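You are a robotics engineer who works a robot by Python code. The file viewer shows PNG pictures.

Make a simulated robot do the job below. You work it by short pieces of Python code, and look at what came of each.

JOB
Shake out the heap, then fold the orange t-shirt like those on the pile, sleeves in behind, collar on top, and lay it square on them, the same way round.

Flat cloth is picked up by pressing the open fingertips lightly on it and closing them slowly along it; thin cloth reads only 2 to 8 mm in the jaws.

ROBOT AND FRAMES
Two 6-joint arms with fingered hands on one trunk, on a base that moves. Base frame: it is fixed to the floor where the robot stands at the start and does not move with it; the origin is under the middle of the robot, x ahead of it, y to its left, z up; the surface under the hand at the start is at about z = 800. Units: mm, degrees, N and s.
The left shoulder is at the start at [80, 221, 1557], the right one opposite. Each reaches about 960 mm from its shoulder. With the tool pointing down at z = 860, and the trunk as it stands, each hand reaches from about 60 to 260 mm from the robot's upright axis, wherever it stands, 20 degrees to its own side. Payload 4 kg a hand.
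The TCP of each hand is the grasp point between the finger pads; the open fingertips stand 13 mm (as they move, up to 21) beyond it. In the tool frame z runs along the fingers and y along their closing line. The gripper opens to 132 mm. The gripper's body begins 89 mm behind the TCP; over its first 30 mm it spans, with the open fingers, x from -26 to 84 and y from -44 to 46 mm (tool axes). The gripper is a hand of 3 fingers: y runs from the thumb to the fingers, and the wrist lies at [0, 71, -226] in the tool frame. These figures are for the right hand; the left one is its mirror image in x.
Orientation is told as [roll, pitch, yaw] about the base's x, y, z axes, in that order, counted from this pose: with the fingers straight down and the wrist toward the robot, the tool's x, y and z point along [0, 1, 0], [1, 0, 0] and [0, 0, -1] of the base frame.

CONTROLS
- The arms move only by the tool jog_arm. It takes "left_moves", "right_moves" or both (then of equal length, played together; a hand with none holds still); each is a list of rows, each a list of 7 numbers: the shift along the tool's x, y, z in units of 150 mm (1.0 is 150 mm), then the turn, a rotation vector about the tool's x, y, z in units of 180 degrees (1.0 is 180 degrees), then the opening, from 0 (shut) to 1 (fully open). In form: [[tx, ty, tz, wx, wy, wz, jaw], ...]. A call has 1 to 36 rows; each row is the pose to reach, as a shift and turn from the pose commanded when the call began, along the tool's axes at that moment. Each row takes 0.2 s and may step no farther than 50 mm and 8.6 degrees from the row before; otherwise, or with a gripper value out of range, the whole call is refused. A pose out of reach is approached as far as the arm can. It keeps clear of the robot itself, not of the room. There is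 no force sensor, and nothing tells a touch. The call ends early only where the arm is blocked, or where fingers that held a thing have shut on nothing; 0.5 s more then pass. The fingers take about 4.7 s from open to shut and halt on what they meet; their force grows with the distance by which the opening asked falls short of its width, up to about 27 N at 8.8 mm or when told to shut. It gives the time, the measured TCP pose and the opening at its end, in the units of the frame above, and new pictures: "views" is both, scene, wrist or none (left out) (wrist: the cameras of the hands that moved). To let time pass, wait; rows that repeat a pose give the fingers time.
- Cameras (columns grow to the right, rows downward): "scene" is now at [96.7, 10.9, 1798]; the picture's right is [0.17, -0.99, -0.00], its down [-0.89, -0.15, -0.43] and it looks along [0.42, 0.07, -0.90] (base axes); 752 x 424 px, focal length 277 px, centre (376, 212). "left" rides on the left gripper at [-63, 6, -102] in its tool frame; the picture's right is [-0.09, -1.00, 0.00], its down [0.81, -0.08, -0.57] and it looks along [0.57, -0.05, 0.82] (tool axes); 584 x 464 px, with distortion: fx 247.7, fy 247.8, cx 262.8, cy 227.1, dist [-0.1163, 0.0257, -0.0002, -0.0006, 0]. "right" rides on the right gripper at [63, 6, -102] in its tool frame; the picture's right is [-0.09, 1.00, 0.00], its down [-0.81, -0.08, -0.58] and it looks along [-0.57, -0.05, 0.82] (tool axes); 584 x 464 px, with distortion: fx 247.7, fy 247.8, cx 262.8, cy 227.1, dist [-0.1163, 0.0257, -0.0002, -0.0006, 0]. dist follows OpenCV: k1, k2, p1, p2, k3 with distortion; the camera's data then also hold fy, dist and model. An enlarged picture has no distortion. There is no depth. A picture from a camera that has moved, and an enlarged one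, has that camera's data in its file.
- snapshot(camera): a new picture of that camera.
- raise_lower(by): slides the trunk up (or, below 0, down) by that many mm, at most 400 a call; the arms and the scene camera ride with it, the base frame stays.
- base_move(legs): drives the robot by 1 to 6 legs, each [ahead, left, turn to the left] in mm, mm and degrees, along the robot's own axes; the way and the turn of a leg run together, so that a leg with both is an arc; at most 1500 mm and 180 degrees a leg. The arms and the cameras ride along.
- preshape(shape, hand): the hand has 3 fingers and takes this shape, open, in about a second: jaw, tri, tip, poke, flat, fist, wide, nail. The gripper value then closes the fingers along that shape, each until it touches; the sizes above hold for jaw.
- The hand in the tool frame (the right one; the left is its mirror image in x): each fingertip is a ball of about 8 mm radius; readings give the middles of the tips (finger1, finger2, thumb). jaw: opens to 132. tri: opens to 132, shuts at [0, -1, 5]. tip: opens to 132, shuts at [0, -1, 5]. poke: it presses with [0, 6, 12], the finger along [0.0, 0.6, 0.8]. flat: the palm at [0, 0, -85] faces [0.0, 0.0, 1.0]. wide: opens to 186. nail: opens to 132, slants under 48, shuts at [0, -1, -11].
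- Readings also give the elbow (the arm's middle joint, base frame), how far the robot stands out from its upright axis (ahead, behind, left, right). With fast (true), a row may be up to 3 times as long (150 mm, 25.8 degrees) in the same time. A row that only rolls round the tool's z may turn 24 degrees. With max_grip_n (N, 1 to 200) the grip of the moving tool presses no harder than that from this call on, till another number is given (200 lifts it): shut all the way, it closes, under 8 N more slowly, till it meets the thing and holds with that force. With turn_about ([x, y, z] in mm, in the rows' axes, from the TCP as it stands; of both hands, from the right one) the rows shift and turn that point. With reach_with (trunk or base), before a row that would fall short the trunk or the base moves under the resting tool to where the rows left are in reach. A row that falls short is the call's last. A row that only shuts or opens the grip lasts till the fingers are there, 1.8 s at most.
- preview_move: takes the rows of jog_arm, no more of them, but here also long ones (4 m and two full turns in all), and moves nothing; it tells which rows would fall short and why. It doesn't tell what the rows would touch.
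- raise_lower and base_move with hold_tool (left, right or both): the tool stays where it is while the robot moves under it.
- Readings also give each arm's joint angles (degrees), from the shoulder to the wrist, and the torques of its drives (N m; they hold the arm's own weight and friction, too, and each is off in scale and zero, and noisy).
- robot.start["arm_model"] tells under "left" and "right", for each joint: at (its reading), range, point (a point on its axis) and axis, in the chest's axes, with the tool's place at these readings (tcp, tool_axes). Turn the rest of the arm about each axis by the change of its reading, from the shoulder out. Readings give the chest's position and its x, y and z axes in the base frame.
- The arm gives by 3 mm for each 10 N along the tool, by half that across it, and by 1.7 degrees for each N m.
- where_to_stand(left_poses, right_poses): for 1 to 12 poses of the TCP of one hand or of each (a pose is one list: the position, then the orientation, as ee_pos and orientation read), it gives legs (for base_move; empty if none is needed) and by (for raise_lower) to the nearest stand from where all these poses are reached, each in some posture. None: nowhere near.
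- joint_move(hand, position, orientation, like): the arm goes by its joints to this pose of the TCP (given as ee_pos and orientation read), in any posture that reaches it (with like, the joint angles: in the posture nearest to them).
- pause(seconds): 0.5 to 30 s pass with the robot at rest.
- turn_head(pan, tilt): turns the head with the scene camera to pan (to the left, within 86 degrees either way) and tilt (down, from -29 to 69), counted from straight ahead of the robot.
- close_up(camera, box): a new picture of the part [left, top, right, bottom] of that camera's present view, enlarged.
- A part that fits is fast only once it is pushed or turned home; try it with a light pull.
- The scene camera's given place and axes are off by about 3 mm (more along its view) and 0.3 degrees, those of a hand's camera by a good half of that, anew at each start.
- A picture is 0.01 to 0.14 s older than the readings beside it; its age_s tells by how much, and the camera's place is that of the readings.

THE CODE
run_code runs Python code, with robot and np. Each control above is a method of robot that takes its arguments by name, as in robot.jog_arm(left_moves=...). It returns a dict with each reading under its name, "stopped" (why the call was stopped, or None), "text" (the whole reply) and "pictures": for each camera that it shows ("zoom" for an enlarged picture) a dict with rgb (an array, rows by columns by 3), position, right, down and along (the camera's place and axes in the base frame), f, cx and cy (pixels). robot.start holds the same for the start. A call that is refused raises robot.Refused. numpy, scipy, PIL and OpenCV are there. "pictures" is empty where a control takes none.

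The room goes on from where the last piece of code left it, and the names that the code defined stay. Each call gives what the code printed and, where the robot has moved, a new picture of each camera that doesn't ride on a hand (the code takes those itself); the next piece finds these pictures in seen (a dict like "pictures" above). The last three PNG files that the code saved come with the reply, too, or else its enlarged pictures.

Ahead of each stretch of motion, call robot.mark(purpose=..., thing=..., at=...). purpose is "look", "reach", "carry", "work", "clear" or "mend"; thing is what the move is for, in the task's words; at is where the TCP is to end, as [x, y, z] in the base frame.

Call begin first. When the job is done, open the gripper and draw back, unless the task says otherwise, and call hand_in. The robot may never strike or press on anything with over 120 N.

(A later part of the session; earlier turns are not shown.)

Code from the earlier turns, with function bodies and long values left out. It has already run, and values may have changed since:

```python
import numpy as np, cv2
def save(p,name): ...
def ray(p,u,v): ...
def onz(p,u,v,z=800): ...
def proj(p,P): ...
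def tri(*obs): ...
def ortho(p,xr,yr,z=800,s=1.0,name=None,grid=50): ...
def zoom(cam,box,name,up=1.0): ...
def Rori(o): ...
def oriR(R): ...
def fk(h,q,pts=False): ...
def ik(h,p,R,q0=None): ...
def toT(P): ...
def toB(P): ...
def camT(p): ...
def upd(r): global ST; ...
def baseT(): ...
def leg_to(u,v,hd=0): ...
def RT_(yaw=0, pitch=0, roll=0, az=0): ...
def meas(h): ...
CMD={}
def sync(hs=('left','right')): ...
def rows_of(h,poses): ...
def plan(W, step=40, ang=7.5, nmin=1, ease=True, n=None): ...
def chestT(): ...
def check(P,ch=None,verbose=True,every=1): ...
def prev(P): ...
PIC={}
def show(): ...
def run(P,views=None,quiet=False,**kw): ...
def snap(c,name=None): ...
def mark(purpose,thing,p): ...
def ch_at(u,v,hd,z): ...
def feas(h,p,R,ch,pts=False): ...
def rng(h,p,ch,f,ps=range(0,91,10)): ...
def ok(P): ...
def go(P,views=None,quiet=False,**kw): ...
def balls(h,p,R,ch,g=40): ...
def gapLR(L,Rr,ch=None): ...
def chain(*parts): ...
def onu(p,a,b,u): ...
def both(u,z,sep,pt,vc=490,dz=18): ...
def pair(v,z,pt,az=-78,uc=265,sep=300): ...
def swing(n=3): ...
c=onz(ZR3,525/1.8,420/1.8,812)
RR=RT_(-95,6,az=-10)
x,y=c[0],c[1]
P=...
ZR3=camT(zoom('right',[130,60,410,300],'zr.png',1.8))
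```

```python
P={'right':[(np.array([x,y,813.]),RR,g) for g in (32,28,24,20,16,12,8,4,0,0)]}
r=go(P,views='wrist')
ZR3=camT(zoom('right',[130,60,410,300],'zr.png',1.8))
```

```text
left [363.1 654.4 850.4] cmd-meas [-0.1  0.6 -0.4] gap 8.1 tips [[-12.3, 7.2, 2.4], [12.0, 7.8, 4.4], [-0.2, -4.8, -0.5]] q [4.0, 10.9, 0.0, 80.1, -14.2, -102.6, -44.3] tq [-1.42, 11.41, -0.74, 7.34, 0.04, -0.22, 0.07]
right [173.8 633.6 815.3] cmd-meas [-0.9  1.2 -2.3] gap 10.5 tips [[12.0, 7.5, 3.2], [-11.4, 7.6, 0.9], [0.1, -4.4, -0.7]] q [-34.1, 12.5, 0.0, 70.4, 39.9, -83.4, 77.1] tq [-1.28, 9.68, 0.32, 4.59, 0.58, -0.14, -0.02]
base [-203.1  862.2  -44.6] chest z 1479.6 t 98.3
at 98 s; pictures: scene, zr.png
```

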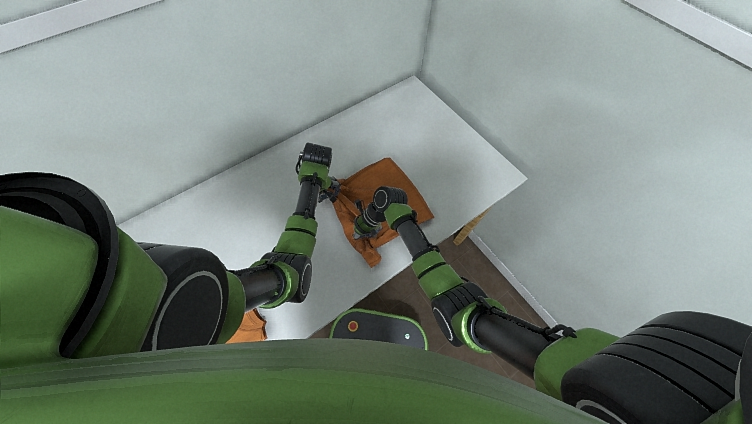

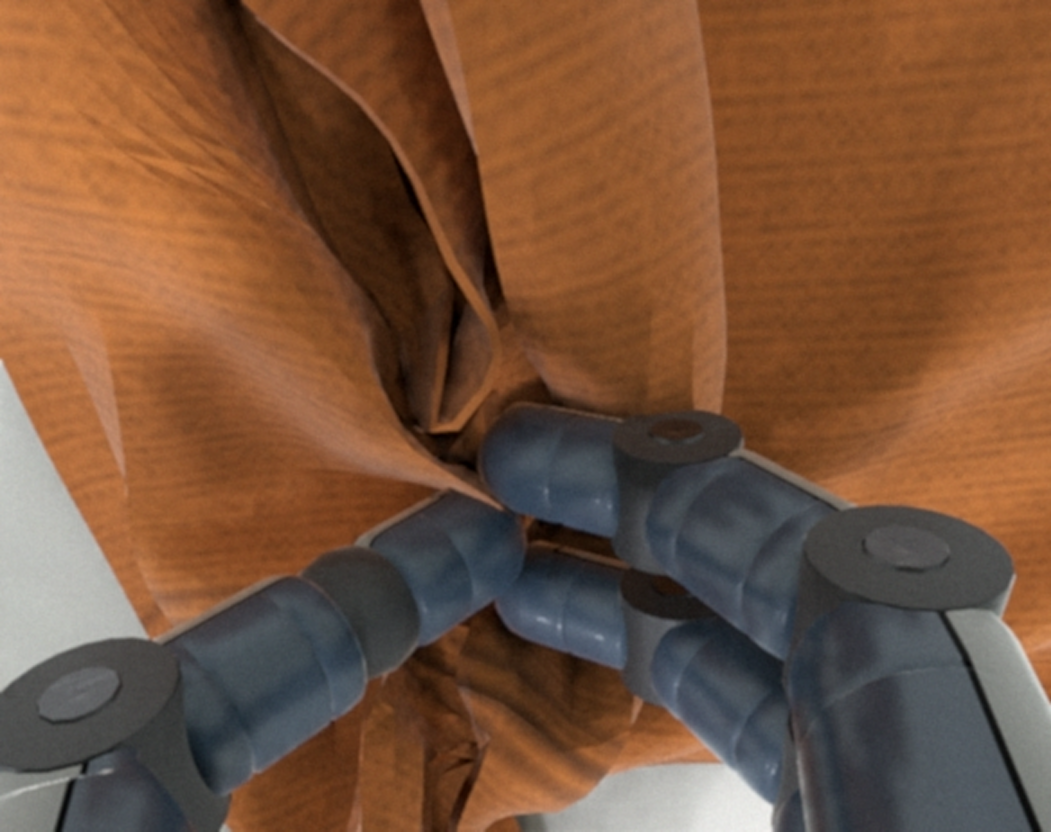

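```python
mark('work','orange t-shirt (untuck the near shoulder)',[160,660,890])
W={'right':[([160,655,890],RT_(-90,16,az=-55),0)],'left':[([365,660,875],RT_(-84,26,az=-80),0)]}
P=plan(W,step=20);print(gapLR(P['left'][-1],P['right'][-1]))
r=go(P,views='wrist');save(PIC['left'],'l.png')
ZR3=camT(zoom('right',[110,0,430,310],'zr.png',1.8))
ZS2=camT(zoom('scene',[315,150,445,275],'z.png',2.0))
```

```text
(45, 'cam', 'cam', 0, 0)
left [364.4 660.  874.9] cmd-meas [0.6 0.  0.1] gap 8.1 tips [[-12.3, 7.2, 2.4], [12.0, 7.8, 4.4], [-0.2, -4.8, -0.5]] q [6.4, 8.7, 0.0, 86.8, -11.3, -104.0, -47.0] tq [-0.35, 11.43, -0.75, 7.46, -0.04, -0.04, 0.1]
right [159.7 654.9 890.1] cmd-meas [ 0.3  0.1 -0.1] gap 7.5 tips [[12.0, 7.5, 3.2], [-12.4, 4.7, 1.5], [-0.5, -2.8, -1.7]] q [-42.6, 6.4, 0.0, 92.1, 27.3, -90.6, 87.1] tq [-0.5, 10.9, 0.26, 7.1, 0.24, 0.04, -0.03]
base [-203.1  862.2  -44.6] chest z 1479.5 t 99.8
at 100 s; pictures: scene, l.png, zr.png, z.png
```

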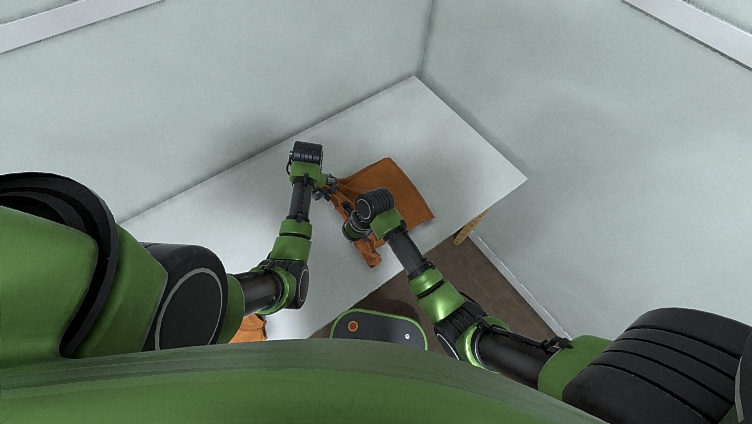

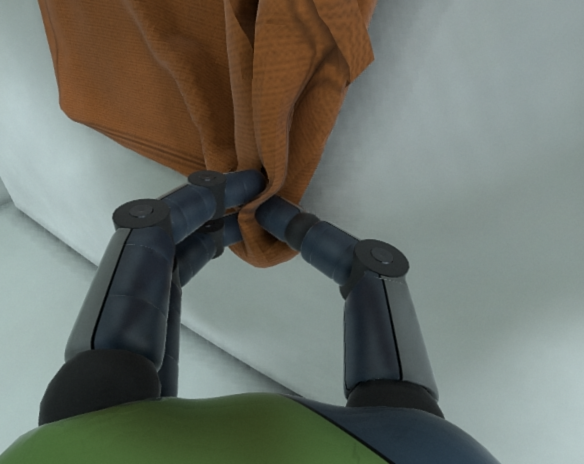

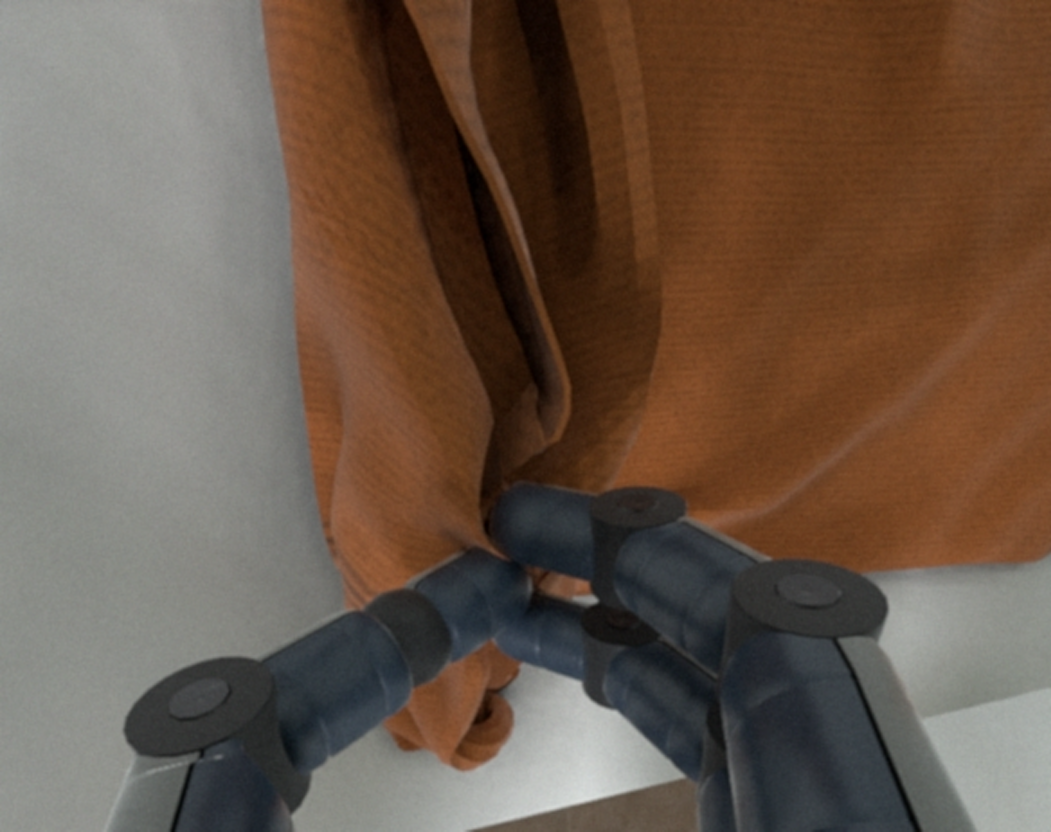

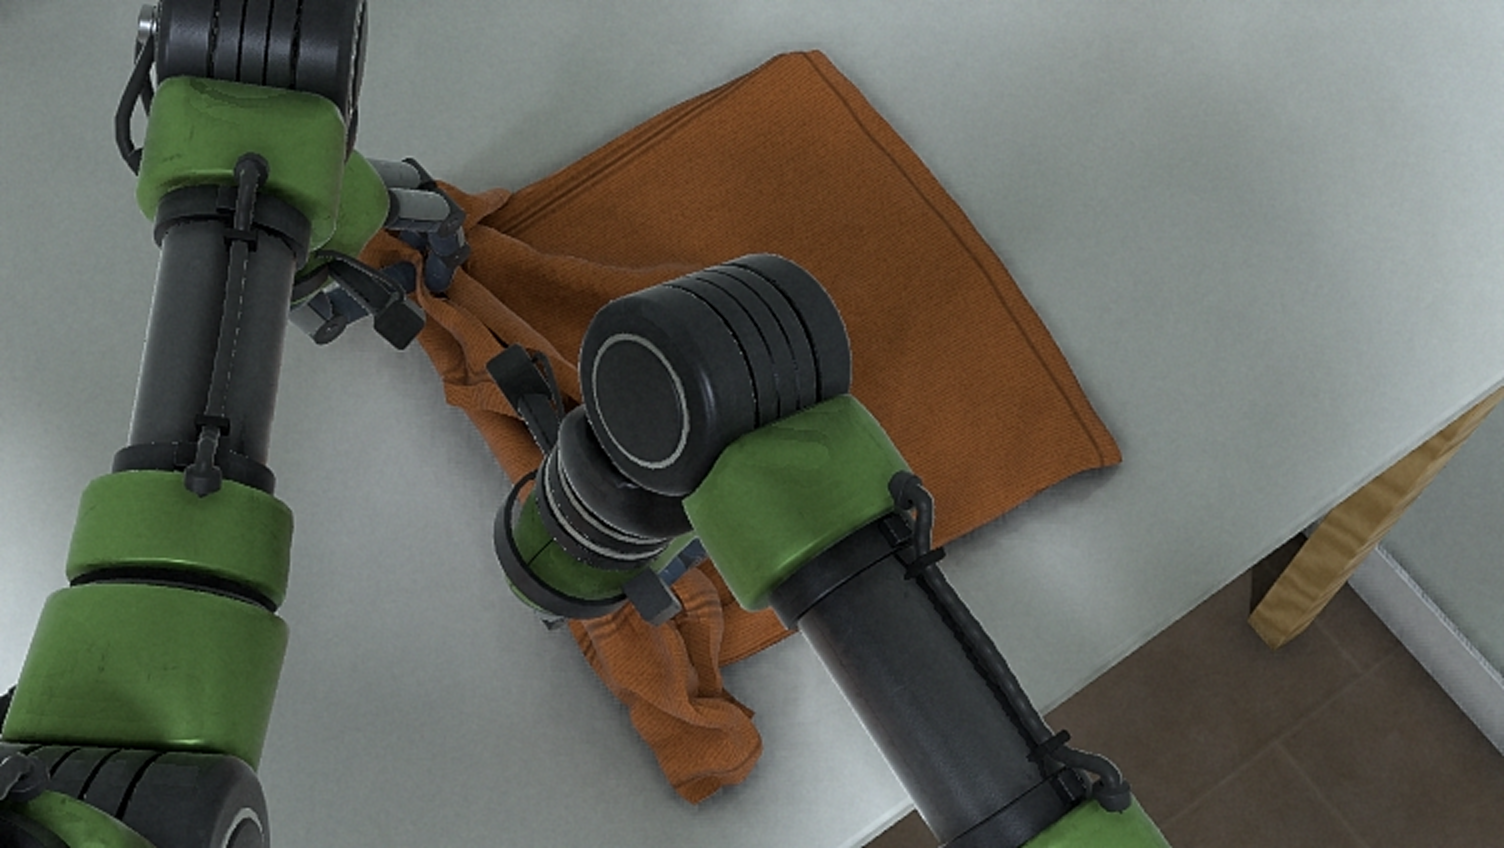

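```python
W={'left':[([368,725,880],RT_(-80,28,az=-80),0),([368,780,845],RT_(-76,20,az=-80),0),([368,792,826],RT_(-74,14,az=-80),0)],
   'right':[([150,735,888],RT_(-80,16,az=-30),0),([148,798,848],RT_(-74,14,az=10),0),([148,812,826],RT_(-72,14,az=20),0)]}
P=plan(W,step=22);res=check(P);print([gapLR(a,b) for a,b in list(zip(P['left'],P['right']))[::2]],gapLR(P['left'][-1],P['right'][-1]));print(ok(P))
print([l[1] for l in res['right']][::2])
```

```text
left 9 errs [0, 0, 0, 0, 0, 0, 0, 0, 0] q_end [18, 6, 0, 82, -19, -107, -50]
right 9 errs [0, 0, 0, 0, 0, 0, 0, 0, 0] q_end [-54, 8, 0, 76, 43, -81, 71]
[(48, 'cam', 'cam', 0, 0), (59, 'cam', 'cam', 0, 0), (65, 'cam', 'cam', 0, 0), (68, 'fore', 'wrist', 0, 0), (61, 'fore', 'wrist', 0, 0)] (61, 'fore', 'wrist', 0, 0)
True
[[-43, 6, 0, 92, 28, -90, 86], [-48, 5, 0, 93, 30, -89, 85], [-52, 5, 0, 91, 33, -88, 82], [-54, 6, 0, 83, 40, -83, 76], [-54, 8, 0, 76, 43, -81, 71]]
at 100 s; pictures: scene
```

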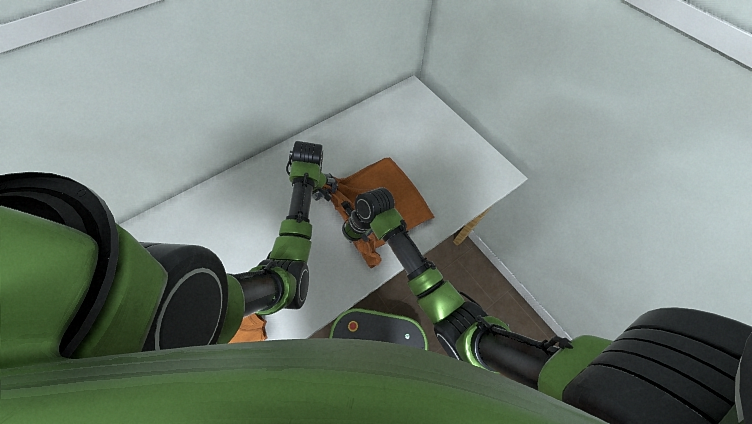

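```python
W['left'][-1]=([368,790,834],W['left'][-1][1],0);W['right'][-1]=([148,810,834],W['right'][-1][1],0)
P=plan(W,step=22)
mark('work','orange t-shirt (lay the shoulders flat)',[258,800,834])
r=go(P,views='both');save(PIC['left'],'l.png');save(PIC['right'],'r.png')
ZS2=camT(zoom('scene',[260,140,460,300],'z.png',2.0))
```

```text
left [368.5 789.4 833.6] cmd-meas [-0.5  0.6  0.4] gap 8.1 tips [[-12.3, 7.2, 2.4], [12.0, 7.8, 4.4], [-0.2, -4.8, -0.5]] q [17.5, 5.3, 0.0, 84.5, -18.7, -108.3, -50.4] tq [-0.48, 10.12, -0.74, 7.8, -0.26, -0.15, 0.1]
right [148.5 810.1 834.3] cmd-meas [-0.5 -0.1 -0.3] gap 5.7 tips [[12.0, 7.5, 3.2], [-12.4, 4.7, 1.5], [-0.5, -2.8, -1.7]] q [-54.4, 7.6, 0.0, 78.8, 42.4, -82.1, 72.2] tq [-0.32, 10.5, 0.14, 6.16, 0.81, -0.22, -0.03]
base [-203.1  862.2  -44.6] chest z 1479.5 t 102.4
at 103 s; pictures: scene, l.png, r.png, z.png
```

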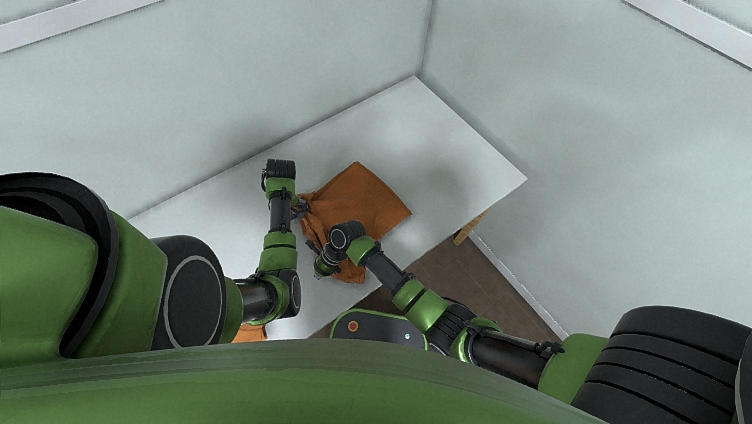

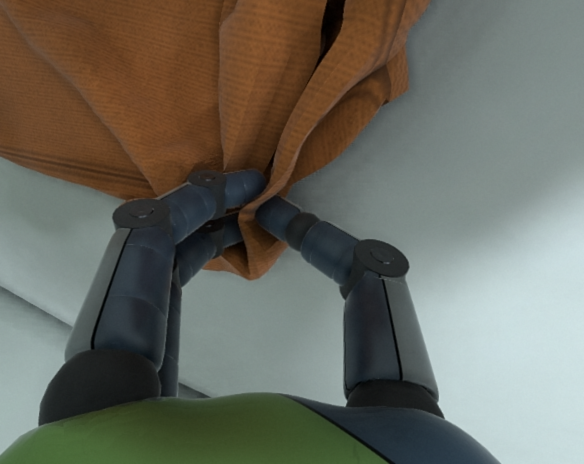

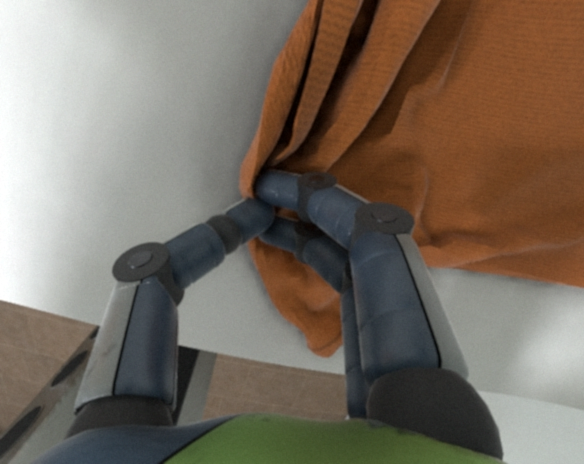

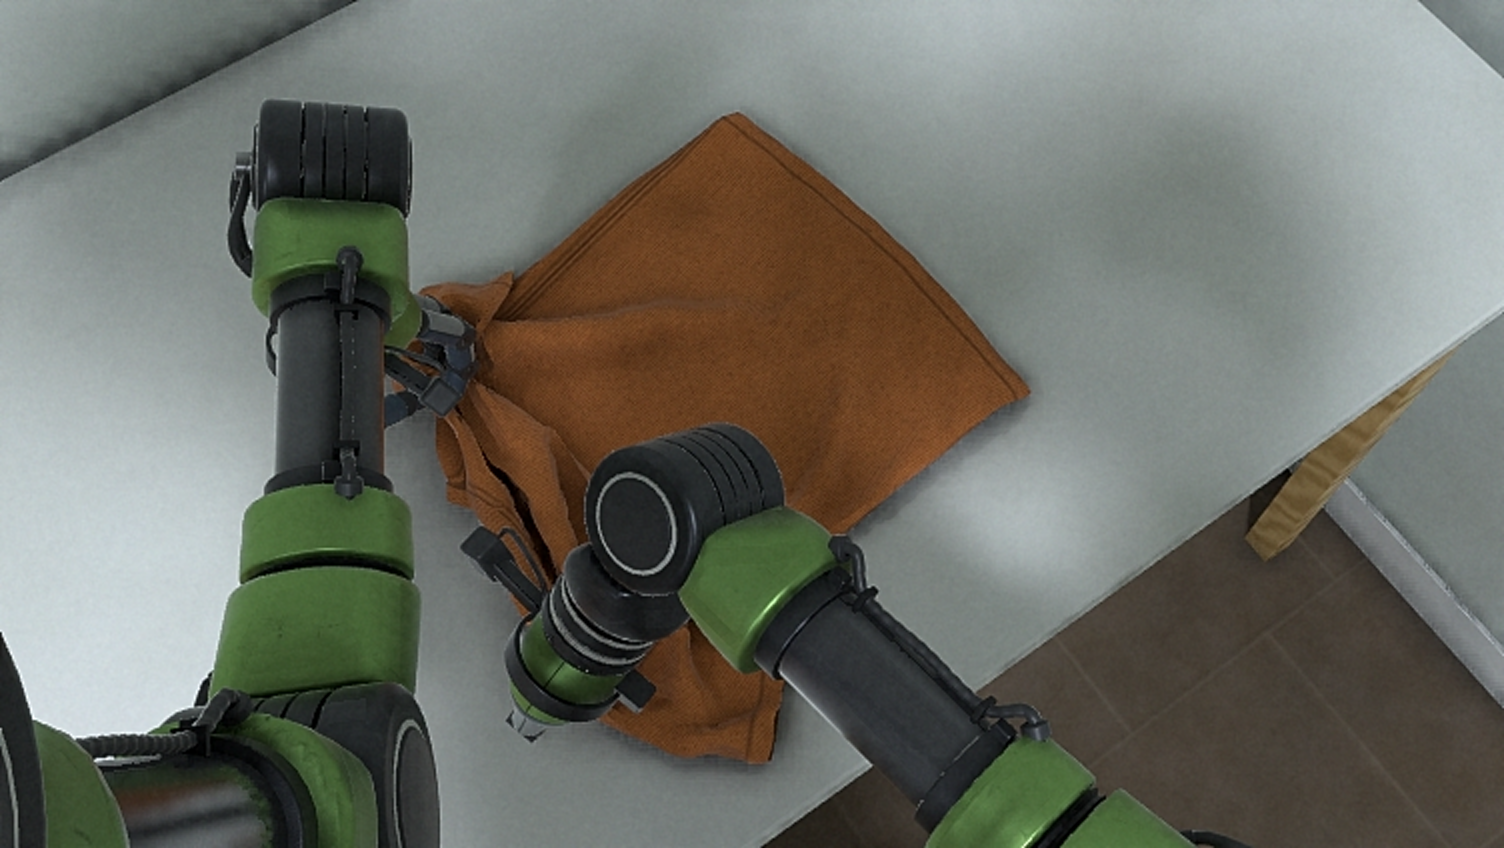

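```python
ortho(ZS2,(0,520),(400,900),z=803,s=2,name='o.png',grid=50)
ZR3=camT(zoom('right',[190,0,500,280],'zr.png',1.8))
ZL3=camT(zoom('left',[140,0,450,290],'zl.png',1.8))
```

```text
at 103 s; pictures: o.png, zr.png, zl.png
```

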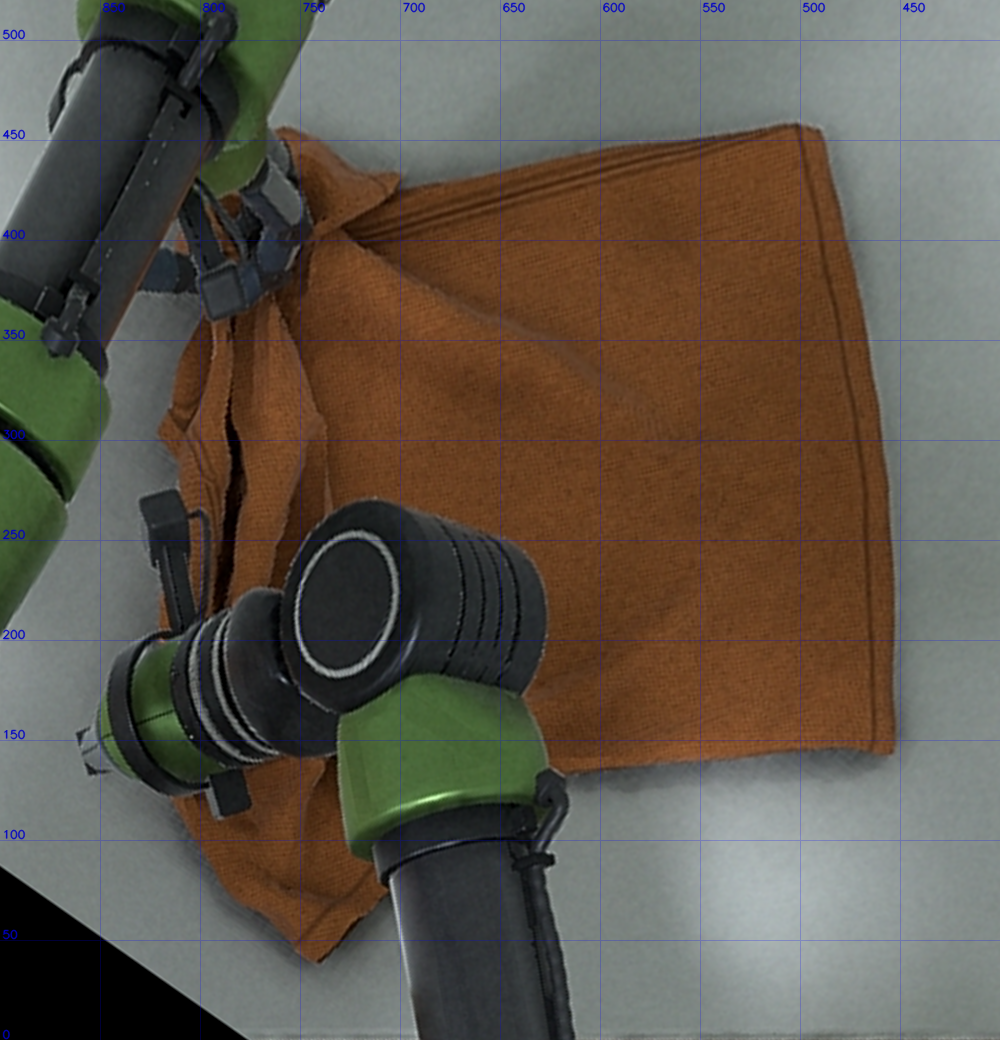

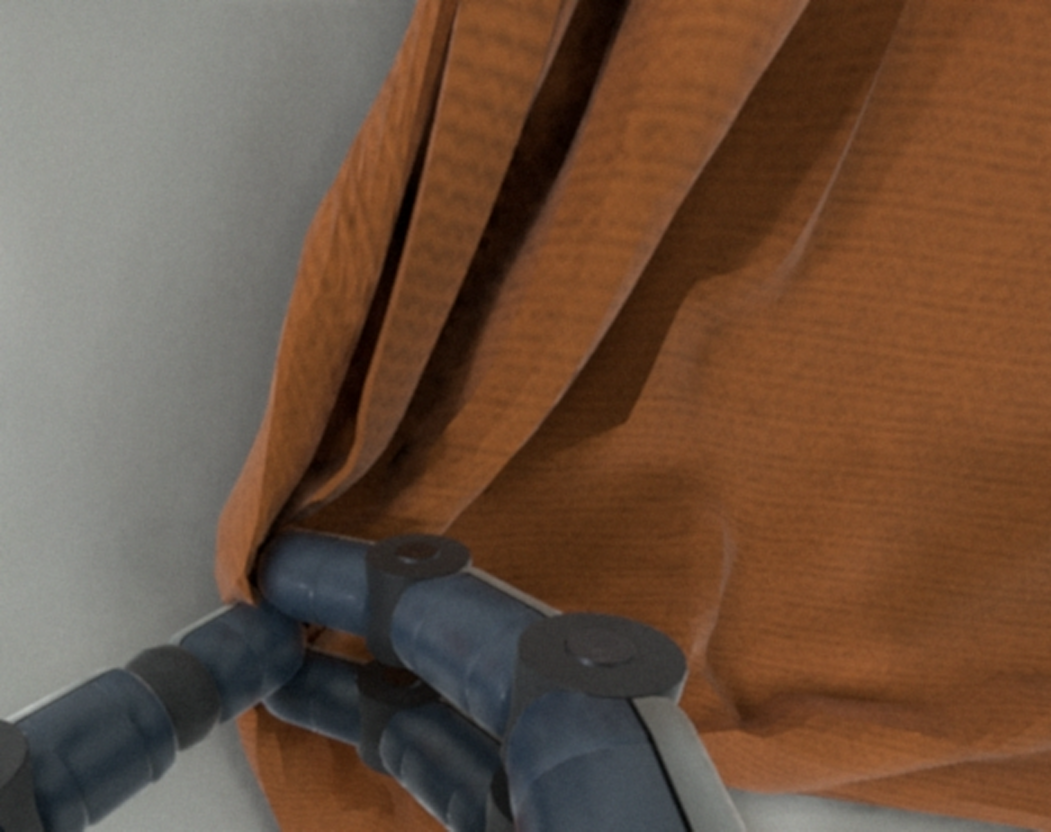

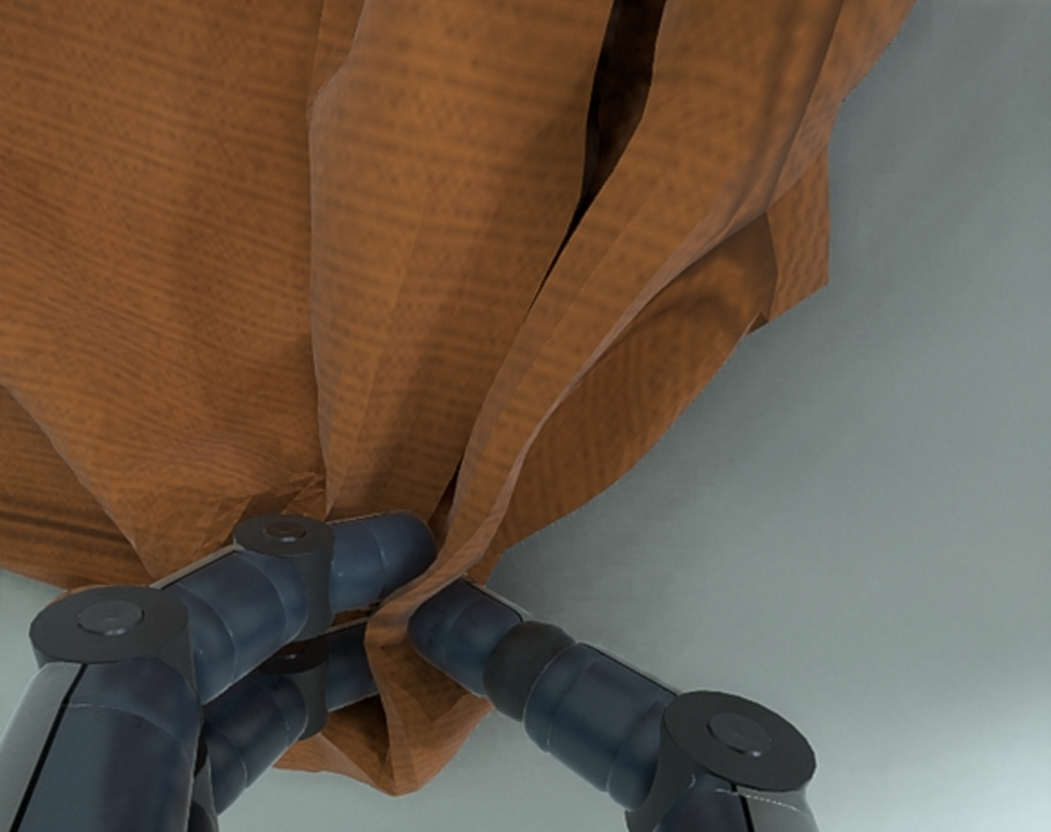

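```python
p0,Rl,_=CMD['left']
mark('mend','orange t-shirt (far shoulder, onto its seam)',[340,800,815])
RL=RT_(-80,8,az=180)
P=chain({'left':[(p0+[0,0,-6],Rl,12),(p0+[0,0,-8],Rl,26),(p0+[0,0,2],Rl,36)]},lambda:plan({'left':[([358,798,868],RT_(-78,14,az=-110),40)]},step=22))
check(P);print(gapLR(P['left'][-1],CMD['right']))
r=go(P,views='wrist');save(PIC['left'],'l.png')
ZL3=camT(zoom('left',[120,0,440,300],'zl.png',1.8))
ZS2=camT(zoom('scene',[275,175,355,260],'z.png',2.0))
```

```text
left 5 errs [0, 0, 0, 0, 5] q_end [19, 7, 0, 87, -20, -115, -60]
(70, 'fore', 'wrist', 5, 0)
left hand would fall short: row 5 (row 5: joint 5 at its end (1 is at the shoulder); short by 5.0 mm and 1.0 degrees; the last pose is in reach with the trunk moved by 50.0 mm; with reach_with the robot looks for a place from which the rows are in reach)
left fingertips at the last pose, as now bent (base frame): [[493.0, 629.0, 868.0], [513.0, 641.0, 864.0], [497.0, 645.0, 868.0]]
Traceback (most recent call last):
  File "code62", line 7, in <module>
    r=go(P,views='wrist');save(PIC['left'],'l.png')
  File "code21", line 12, in go
    if not ok(P): raise RuntimeError('not in reach')
                  ^^^^^^^^^^^^^^^^^^^^^^^^^^^^^^^^^^
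RuntimeError: not in reach
at 103 s; pictures: scene
```

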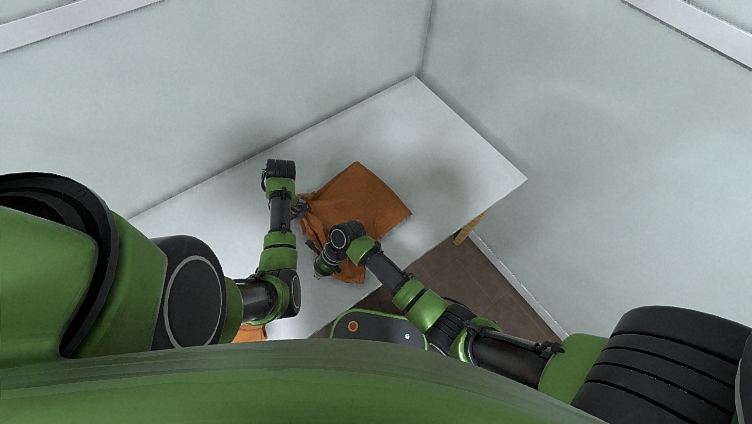

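```python
ch=chestT()
for yaw in (-90,-110):
  for a,az in ((0,0),(8,-20),(8,-110),(12,-60),(18,-60)):
    R=RT_(yaw,a,az=az);print(yaw,a,az,[ (feas('left',[345,800,z],R,ch)[0][5].round(),gapLR(([345,800,z],R,40),CMD['right'])[0]) for z in (815,865)])
```

```text
-90 0 0 [(np.float64(-107.0), 27), (np.float64(-114.0), 33)]
-90 8 -20 [(np.float64(-103.0), 20), (np.float64(-110.0), 27)]
-90 8 -110 [(np.float64(-104.0), 44), (np.float64(-112.0), 50)]
-90 12 -60 [(np.float64(-98.0), 38), (np.float64(-106.0), 36)]
-90 18 -60 [(np.float64(-93.0), 43), (np.float64(-101.0), 31)]
-110 0 0 [(np.float64(-97.0), 19), (np.float64(-104.0), 25)]
-110 8 -20 [(np.float64(-92.0), 12), (np.float64(-99.0), 19)]
-110 8 -110 [(np.float64(-94.0), 38), (np.float64(-101.0), 44)]
-110 12 -60 [(np.float64(-87.0), 31), (np.float64(-94.0), 38)]
-110 18 -60 [(np.float64(-81.0), 38), (np.float64(-89.0), 37)]
at 103 s; pictures: none, as the robot has not moved
```

```python
P=chain({'left':[(p0+[0,0,-6],Rl,12),(p0+[0,0,-8],Rl,26),(p0+[0,0,2],Rl,36)]},lambda:plan({'left':[([360,796,866],RT_(-104,10,az=-110),40)]},step=22))
check(P);print(gapLR(P['left'][-1],CMD['right']))
r=go(P,views='wrist');save(PIC['left'],'l.png')
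ZL3=camT(zoom('left',[120,0,440,300],'zl.png',1.8))
ZS2=camT(zoom('scene',[275,175,355,260],'z.png',2.0))
```

```text
left 9 errs [0, 0, 0, 0, 0, 0, 0, 0, 0] q_end [14, 4, 0, 91, -29, -103, -79]
(53, 'fore', 'wrist', 0, 0)
left [360.1 796.  865.2] cmd-meas [-0.1 -0.   0.8] gap 39.0 tips [[-12.2, 27.2, 4.9], [12.3, 27.6, 5.6], [0.2, -29.2, 4.6]] q [14.5, 3.1, 0.0, 92.2, -29.5, -103.5, -79.1] tq [-1.17, 8.12, -0.58, 7.75, -0.22, -0.12, 0.08]
right [148.2 809.9 833.6] cmd-meas [-0.2  0.1  0.4] gap 5.7 tips [[12.0, 7.5, 3.2], [-12.4, 4.7, 1.5], [-0.5, -2.8, -1.7]] q [-54.4, 7.6, 0.0, 78.7, 42.4, -82.1, 72.1] tq [-0.15, 10.83, 0.29, 7.02, 0.61, 0.06, -0.08]
base [-203.1  862.2  -44.6] chest z 1479.5 t 104.8
at 105 s; pictures: scene, l.png, zl.png, z.png
```

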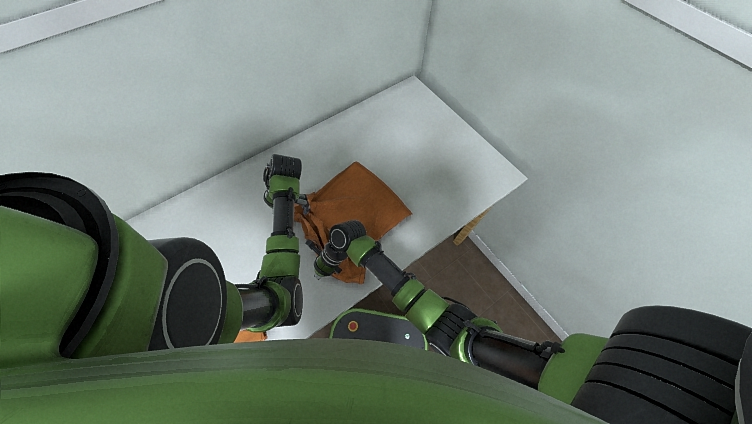

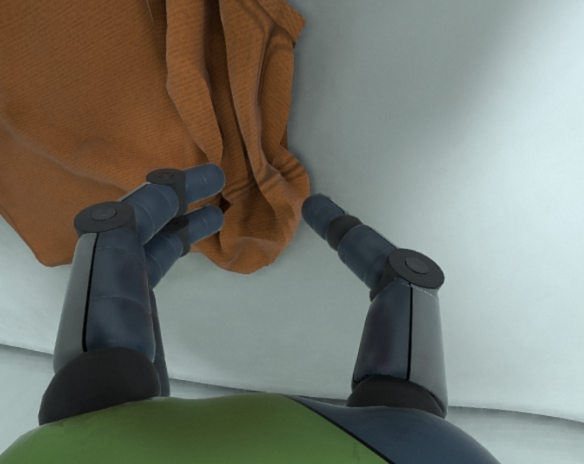

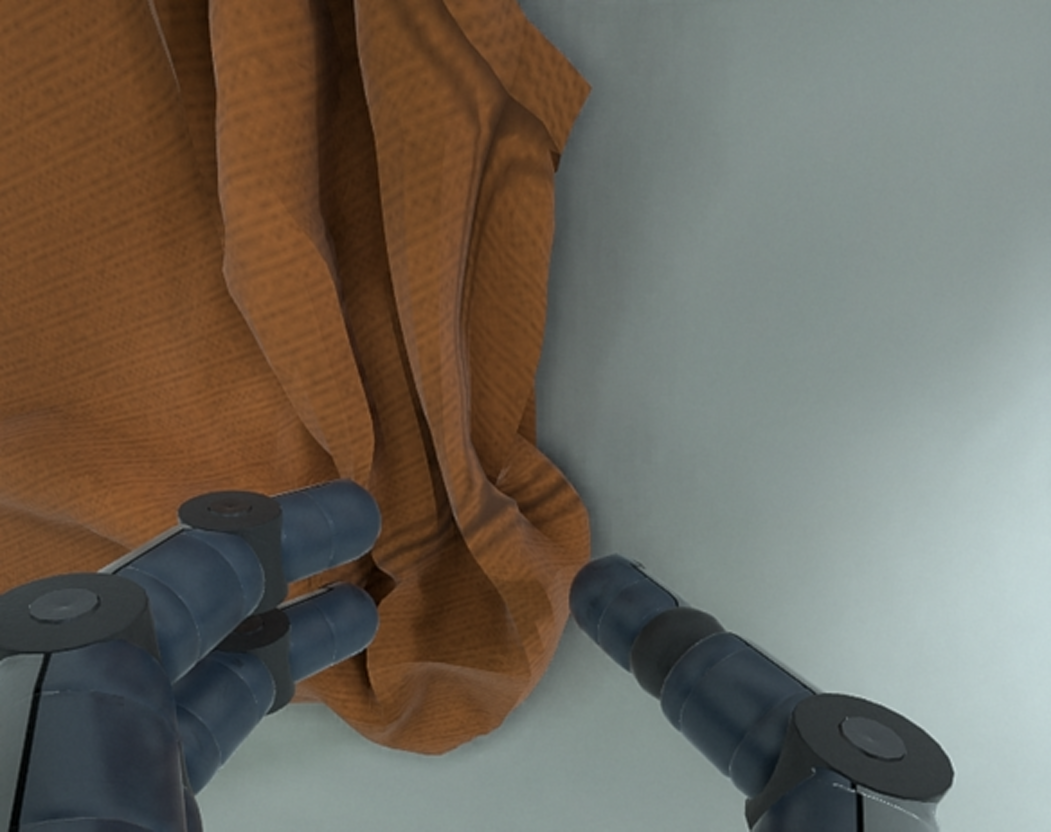

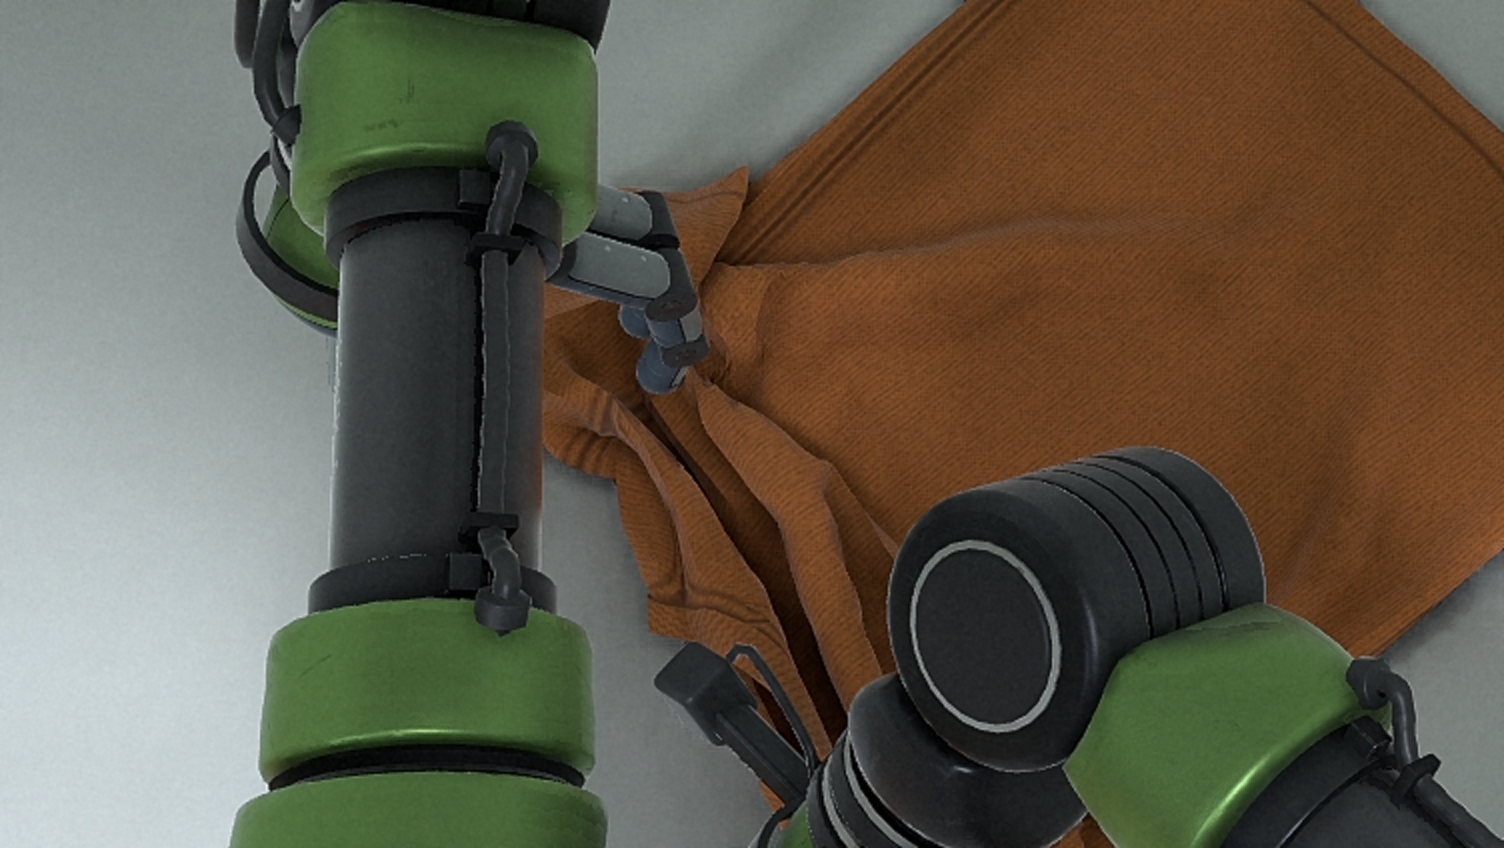

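```python
print(tri((ZL3,505/1.8,100/1.8),(ZS2,685/2,592/2)))
print(tri((ZL3,490/1.8,495/1.8),(ZS2,618/2,412/2)))
print(tri((ZL3,591/1.8,90/1.8),(ZS2,648/2,632/2)))
print(tri((ZL3,225/1.8,272/1.8),(ZS2,832/2,463/2)))
for z in (810,820): print([onz(ZL3,a/1.8,b/1.8,z).round() for a,b in ((465,280),(545,280),(395,280),(335,280))])
```

```text
(array([281.18725638, 805.86407977, 825.35742541]), [array([-3.7,  1.6]), array([-1.4,  1.3])])
(array([356.38250079, 792.13158087, 820.15812134]), [array([-2.9,  3.3]), array([-0.7,  2.7])])
(array([280.60845627, 822.25334696, 814.88888772]), [array([ 0.3, -0.1]), array([ 0.1, -0. ])])
(array([298.36348724, 737.97037751, 816.18750293]), [array([-0.5,  0.7]), array([-0.1,  0.5])])
[array([308., 793., 810.]), array([310., 811., 810.]), array([305., 776., 810.]), array([303., 762., 810.])]
[array([308., 795., 820.]), array([310., 811., 820.]), array([305., 779., 820.]), array([303., 766., 820.])]
at 105 s; pictures: none, as the robot has not moved
```

```python
RL=RT_(-100,12,az=-150)
print(gapLR(([320,797,819],RL,36),CMD['right']),gapLR(([322,797,850],RL,36),CMD['right']))
P=plan({'left':[([326,797,852],RL,36),([320,797,819],RL,36)]},step=20);check(P)
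if min(gapLR(a,CMD['right'])[0] for a in P['left'])>12:
    r=go(P,views='wrist')
    ZL3=camT(zoom('left',[130,60,410,300],'zl.png',1.8))
```

```text
(39, 'fore', 'wrist', 0, 0) (43, 'fore', 'wrist', 0, 0)
left 4 errs [0, 0, 0, 0] q_end [12, 4, 0, 82, -28, -106, -74]
left [320.1 796.5 819.1] cmd-meas [-0.1  0.5 -0.1] gap 36.3 tips [[-12.1, 25.4, 5.6], [11.5, 26.3, 4.7], [0.4, -28.0, 4.0]] q [12.3, 3.9, 0.0, 82.8, -27.5, -105.8, -74.0] tq [-0.74, 8.52, -1.22, 7.13, -0.08, -0.09, 0.0]
right [148.1 810.  833.7] cmd-meas [-0.1  0.   0.3] gap 5.7 tips [[12.0, 7.5, 3.2], [-12.4, 4.7, 1.5], [-0.5, -2.8, -1.7]] q [-54.4, 7.6, 0.0, 78.7, 42.4, -82.1, 72.1] tq [-0.54, 10.63, 0.19, 6.73, 0.66, 0.1, -0.1]
base [-203.1  862.2  -44.6] chest z 1479.6 t 106.0
at 106 s; pictures: scene, zl.png
```

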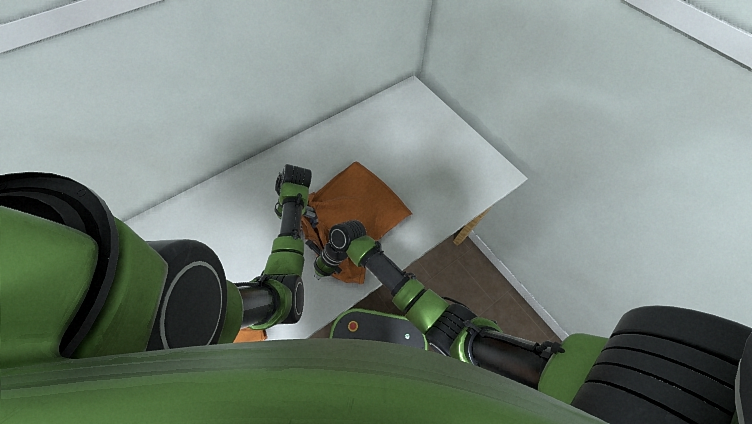

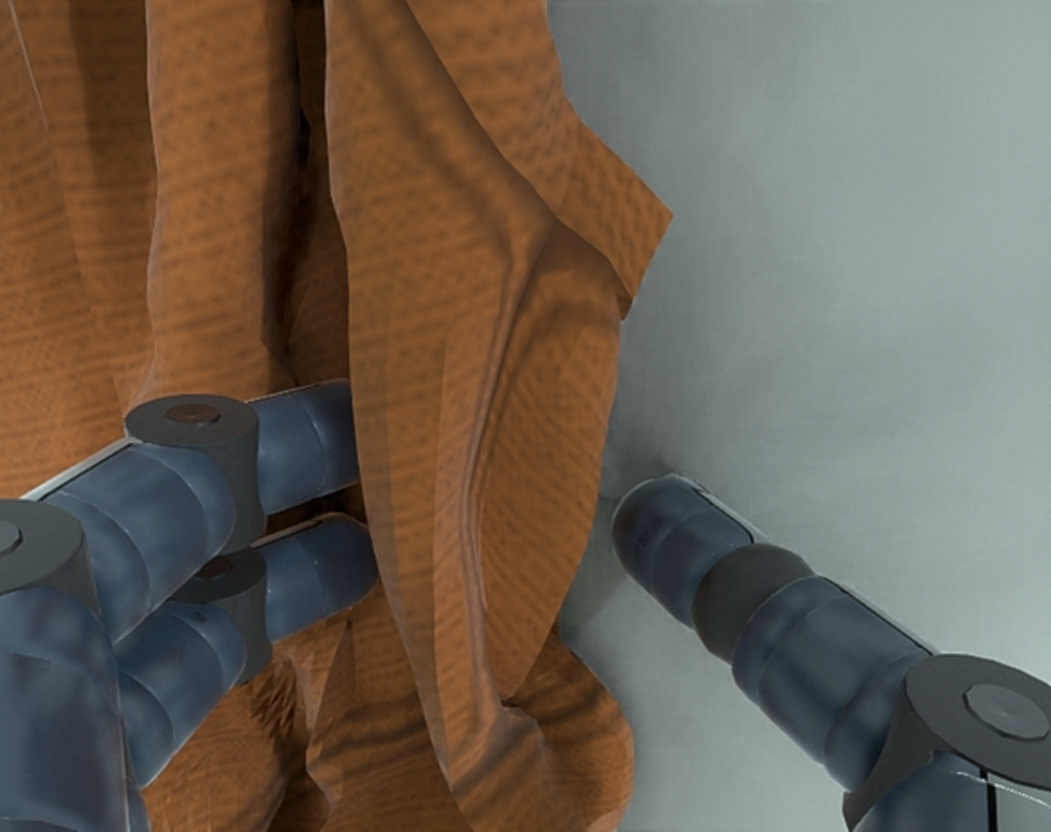

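```python
P={'left':[(np.array([320,797,z]),RL,g) for z,g in((821,31),(823,25),(824,19),(824,13),(824,7),(824,0),(824,0))]}
r=go(P,views='wrist');ZL3=camT(zoom('left',[130,60,410,300],'zl.png',1.5))
def pr(v,z,pt,uc=250,sep=184,toe=28):
    return ([uc+sep/2,v,z],RT_(-90-toe,pt,az=-90-toe),0),([uc-sep/2,v,z],RT_(-90+toe,pt,az=-90+toe),0)
ch=chestT()
for k in ((720,920,38),(560,1100,62),(400,1280,84),(330,1330,90),(330,1240,80),(750,830,20)):
    L,R_=pr(*k);print(k,feas('left',L[0],L[1],ch)[0].round(),feas('right',R_[0],R_[1],ch)[0].round(),gapLR(L,R_))
```

```text
left [320.2 796.5 823.4] cmd-meas [-0.2  0.5  0.6] gap 10.5 tips [[-11.3, 7.5, 2.8], [11.6, 7.8, 2.5], [0.1, -5.1, -1.1]] q [12.3, 3.7, 0.0, 83.8, -27.6, -106.4, -74.3] tq [-0.38, 9.02, -1.3, 7.15, -0.18, -0.32, -0.05]
right [148.2 809.9 833.7] cmd-meas [-0.2  0.1  0.3] gap 5.7 tips [[12.0, 7.5, 3.2], [-12.4, 4.7, 1.5], [-0.5, -2.8, -1.7]] q [-54.4, 7.6, 0.0, 78.7, 42.4, -82.1, 72.1] tq [-0.22, 10.71, 0.21, 7.08, 0.59, 0.08, -0.08]
base [-203.1  862.2  -44.6] chest z 1479.5 t 108.2
(720, 920, 38) [  20.    5.    0.   96.   -2. -101.  -93.] [ -63.   10.    0.   91.    2. -101.   81.] (2, 'fore', 'wrist', 0, 0)
(560, 1100, 62) [  12.   21.    0.   97.   24. -114.  -75.] [ -52.    7.    0.  117.  -22. -114.   59.] (74, 'upper', 'wrist', 0, 0)
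(400, 1280, 84) [   4.   40.    0.   83.   45. -105.  -58.] [ -35.   14.    0.  129.  -35. -108.   30.] (118, 'cam', 'cam', 0, 0)
(330, 1330, 90) [ -0.  49.   0.  71.  48. -97. -57.] [ -25.   19.    0.  128.  -32. -103.   23.] (119, 'cam', 'cam', 0, 0)
(330, 1240, 80) [ -2.  47.   0.  66.  38. -97. -62.] [ -24.   14.    0.  123.  -26. -103.   27.] (116, 'cam', 'cam', 0, 0)
(750, 830, 20) [ 13.   3.   0.  86. -20. -91. -86.] [-58.  14.   0.  72.  19. -92.  75.] (-7, 'fore', 'wrist', 0, 0)
at 108 s; pictures: scene, zl.png
```

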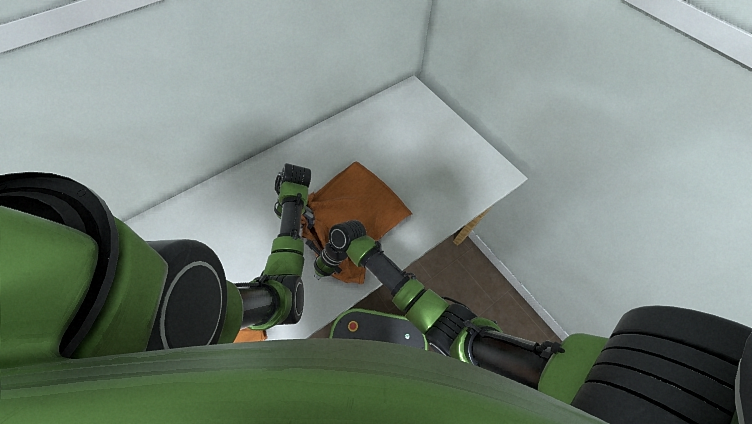

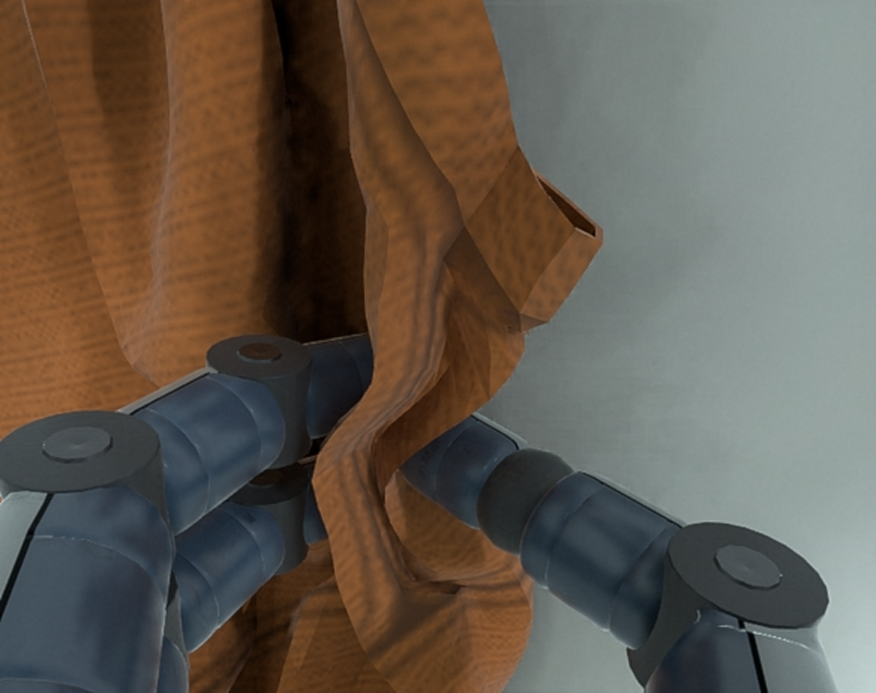

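```python
W={'left':[([332,730,915],RT_(-106,34,az=-135),0),([342,570,1090],RT_(-114,68,az=-122),0),([345,390,1280],RT_(-118,86,az=-118),0)],
   'right':[([152,738,918],RT_(-68,30,az=-10),0),([160,572,1090],RT_(-62,63,az=-48),0),([161,390,1280],RT_(-62,86,az=-62),0)]}
P=plan(W,step=40);res=check(P);print([gapLR(a,b)[0] for a,b in zip(P['left'],P['right'])],[l[1][5] for l in res['left']],[l[1][5] for l in res['right']])
print([round(np.linalg.norm(a[0]-b[0])) for a,b in zip(P['left'],P['right'])])
mark('work','orange t-shirt (lift to shake out)',[253,390,1280])
if min(gapLR(a,b)[0] for a,b in zip(P['left'],P['right']))>15:
    r=go(P,views='both');save(PIC['left'],'l.png');save(PIC['right'],'r.png')
    ZS2=camT(zoom('scene',[310,45,510,215],'z.png',2.0))
```

```text
left 16 errs [0, 0, 0, 7, 14, 18, 18, 13, 5, 0, 0, 0, 0, 0, 0, 0] q_end [4, 41, 0, 80, 46, -103, -59]
right 16 errs [0, 0, 0, 0, 0, 0, 0, 0, 0, 0, 0, 0, 0, 0, 0, 0] q_end [-34, 13, 0, 128, -35, -105, 30]
[49, 64, 68, 71, 74, 80, 87, 96, 107, 114, 121, 129, 127, 123, 120, 118] [-108, -110, -114, -115, -115, -115, -115, -115, -115, -115, -114, -112, -110, -107, -104, -103] [-83, -84, -85, -87, -91, -95, -97, -99, -100, -102, -104, -106, -106, -106, -105, -105]
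[174, 177, 179, 181, 181, 182, 182, 182, 182, 182, 183, 183, 184, 184, 184, 184]
left hand would fall short: row 4, 5, 6, 7, 8, 9, 10, 11, 12, 13, 14, 15, 16 (row 4: joint 5 at its end (1 is at the shoulder); short by 18.0 mm and 3.0 degrees; another posture of the arm reaches the last pose; with reach_with the robot looks for a place from which the rows are in reach)
left fingertips at the last pose, as now bent (base frame): [[621.0, 255.0, 1288.0], [645.0, 252.0, 1288.0], [633.0, 258.0, 1275.0]]
right fingertips at the last pose, as now bent (base frame): [[473.0, 198.0, 1287.0], [456.0, 180.0, 1284.0], [461.0, 192.0, 1277.0]]
Traceback (most recent call last):
  File "code68", line 8, in <module>
    r=go(P,views='both');save(PIC['left'],'l.png');save(PIC['right'],'r.png')
  File "code21", line 12, in go
    if not ok(P): raise RuntimeError('not in reach')
                  ^^^^^^^^^^^^^^^^^^^^^^^^^^^^^^^^^^
RuntimeError: not in reach
at 108 s; pictures: scene
```

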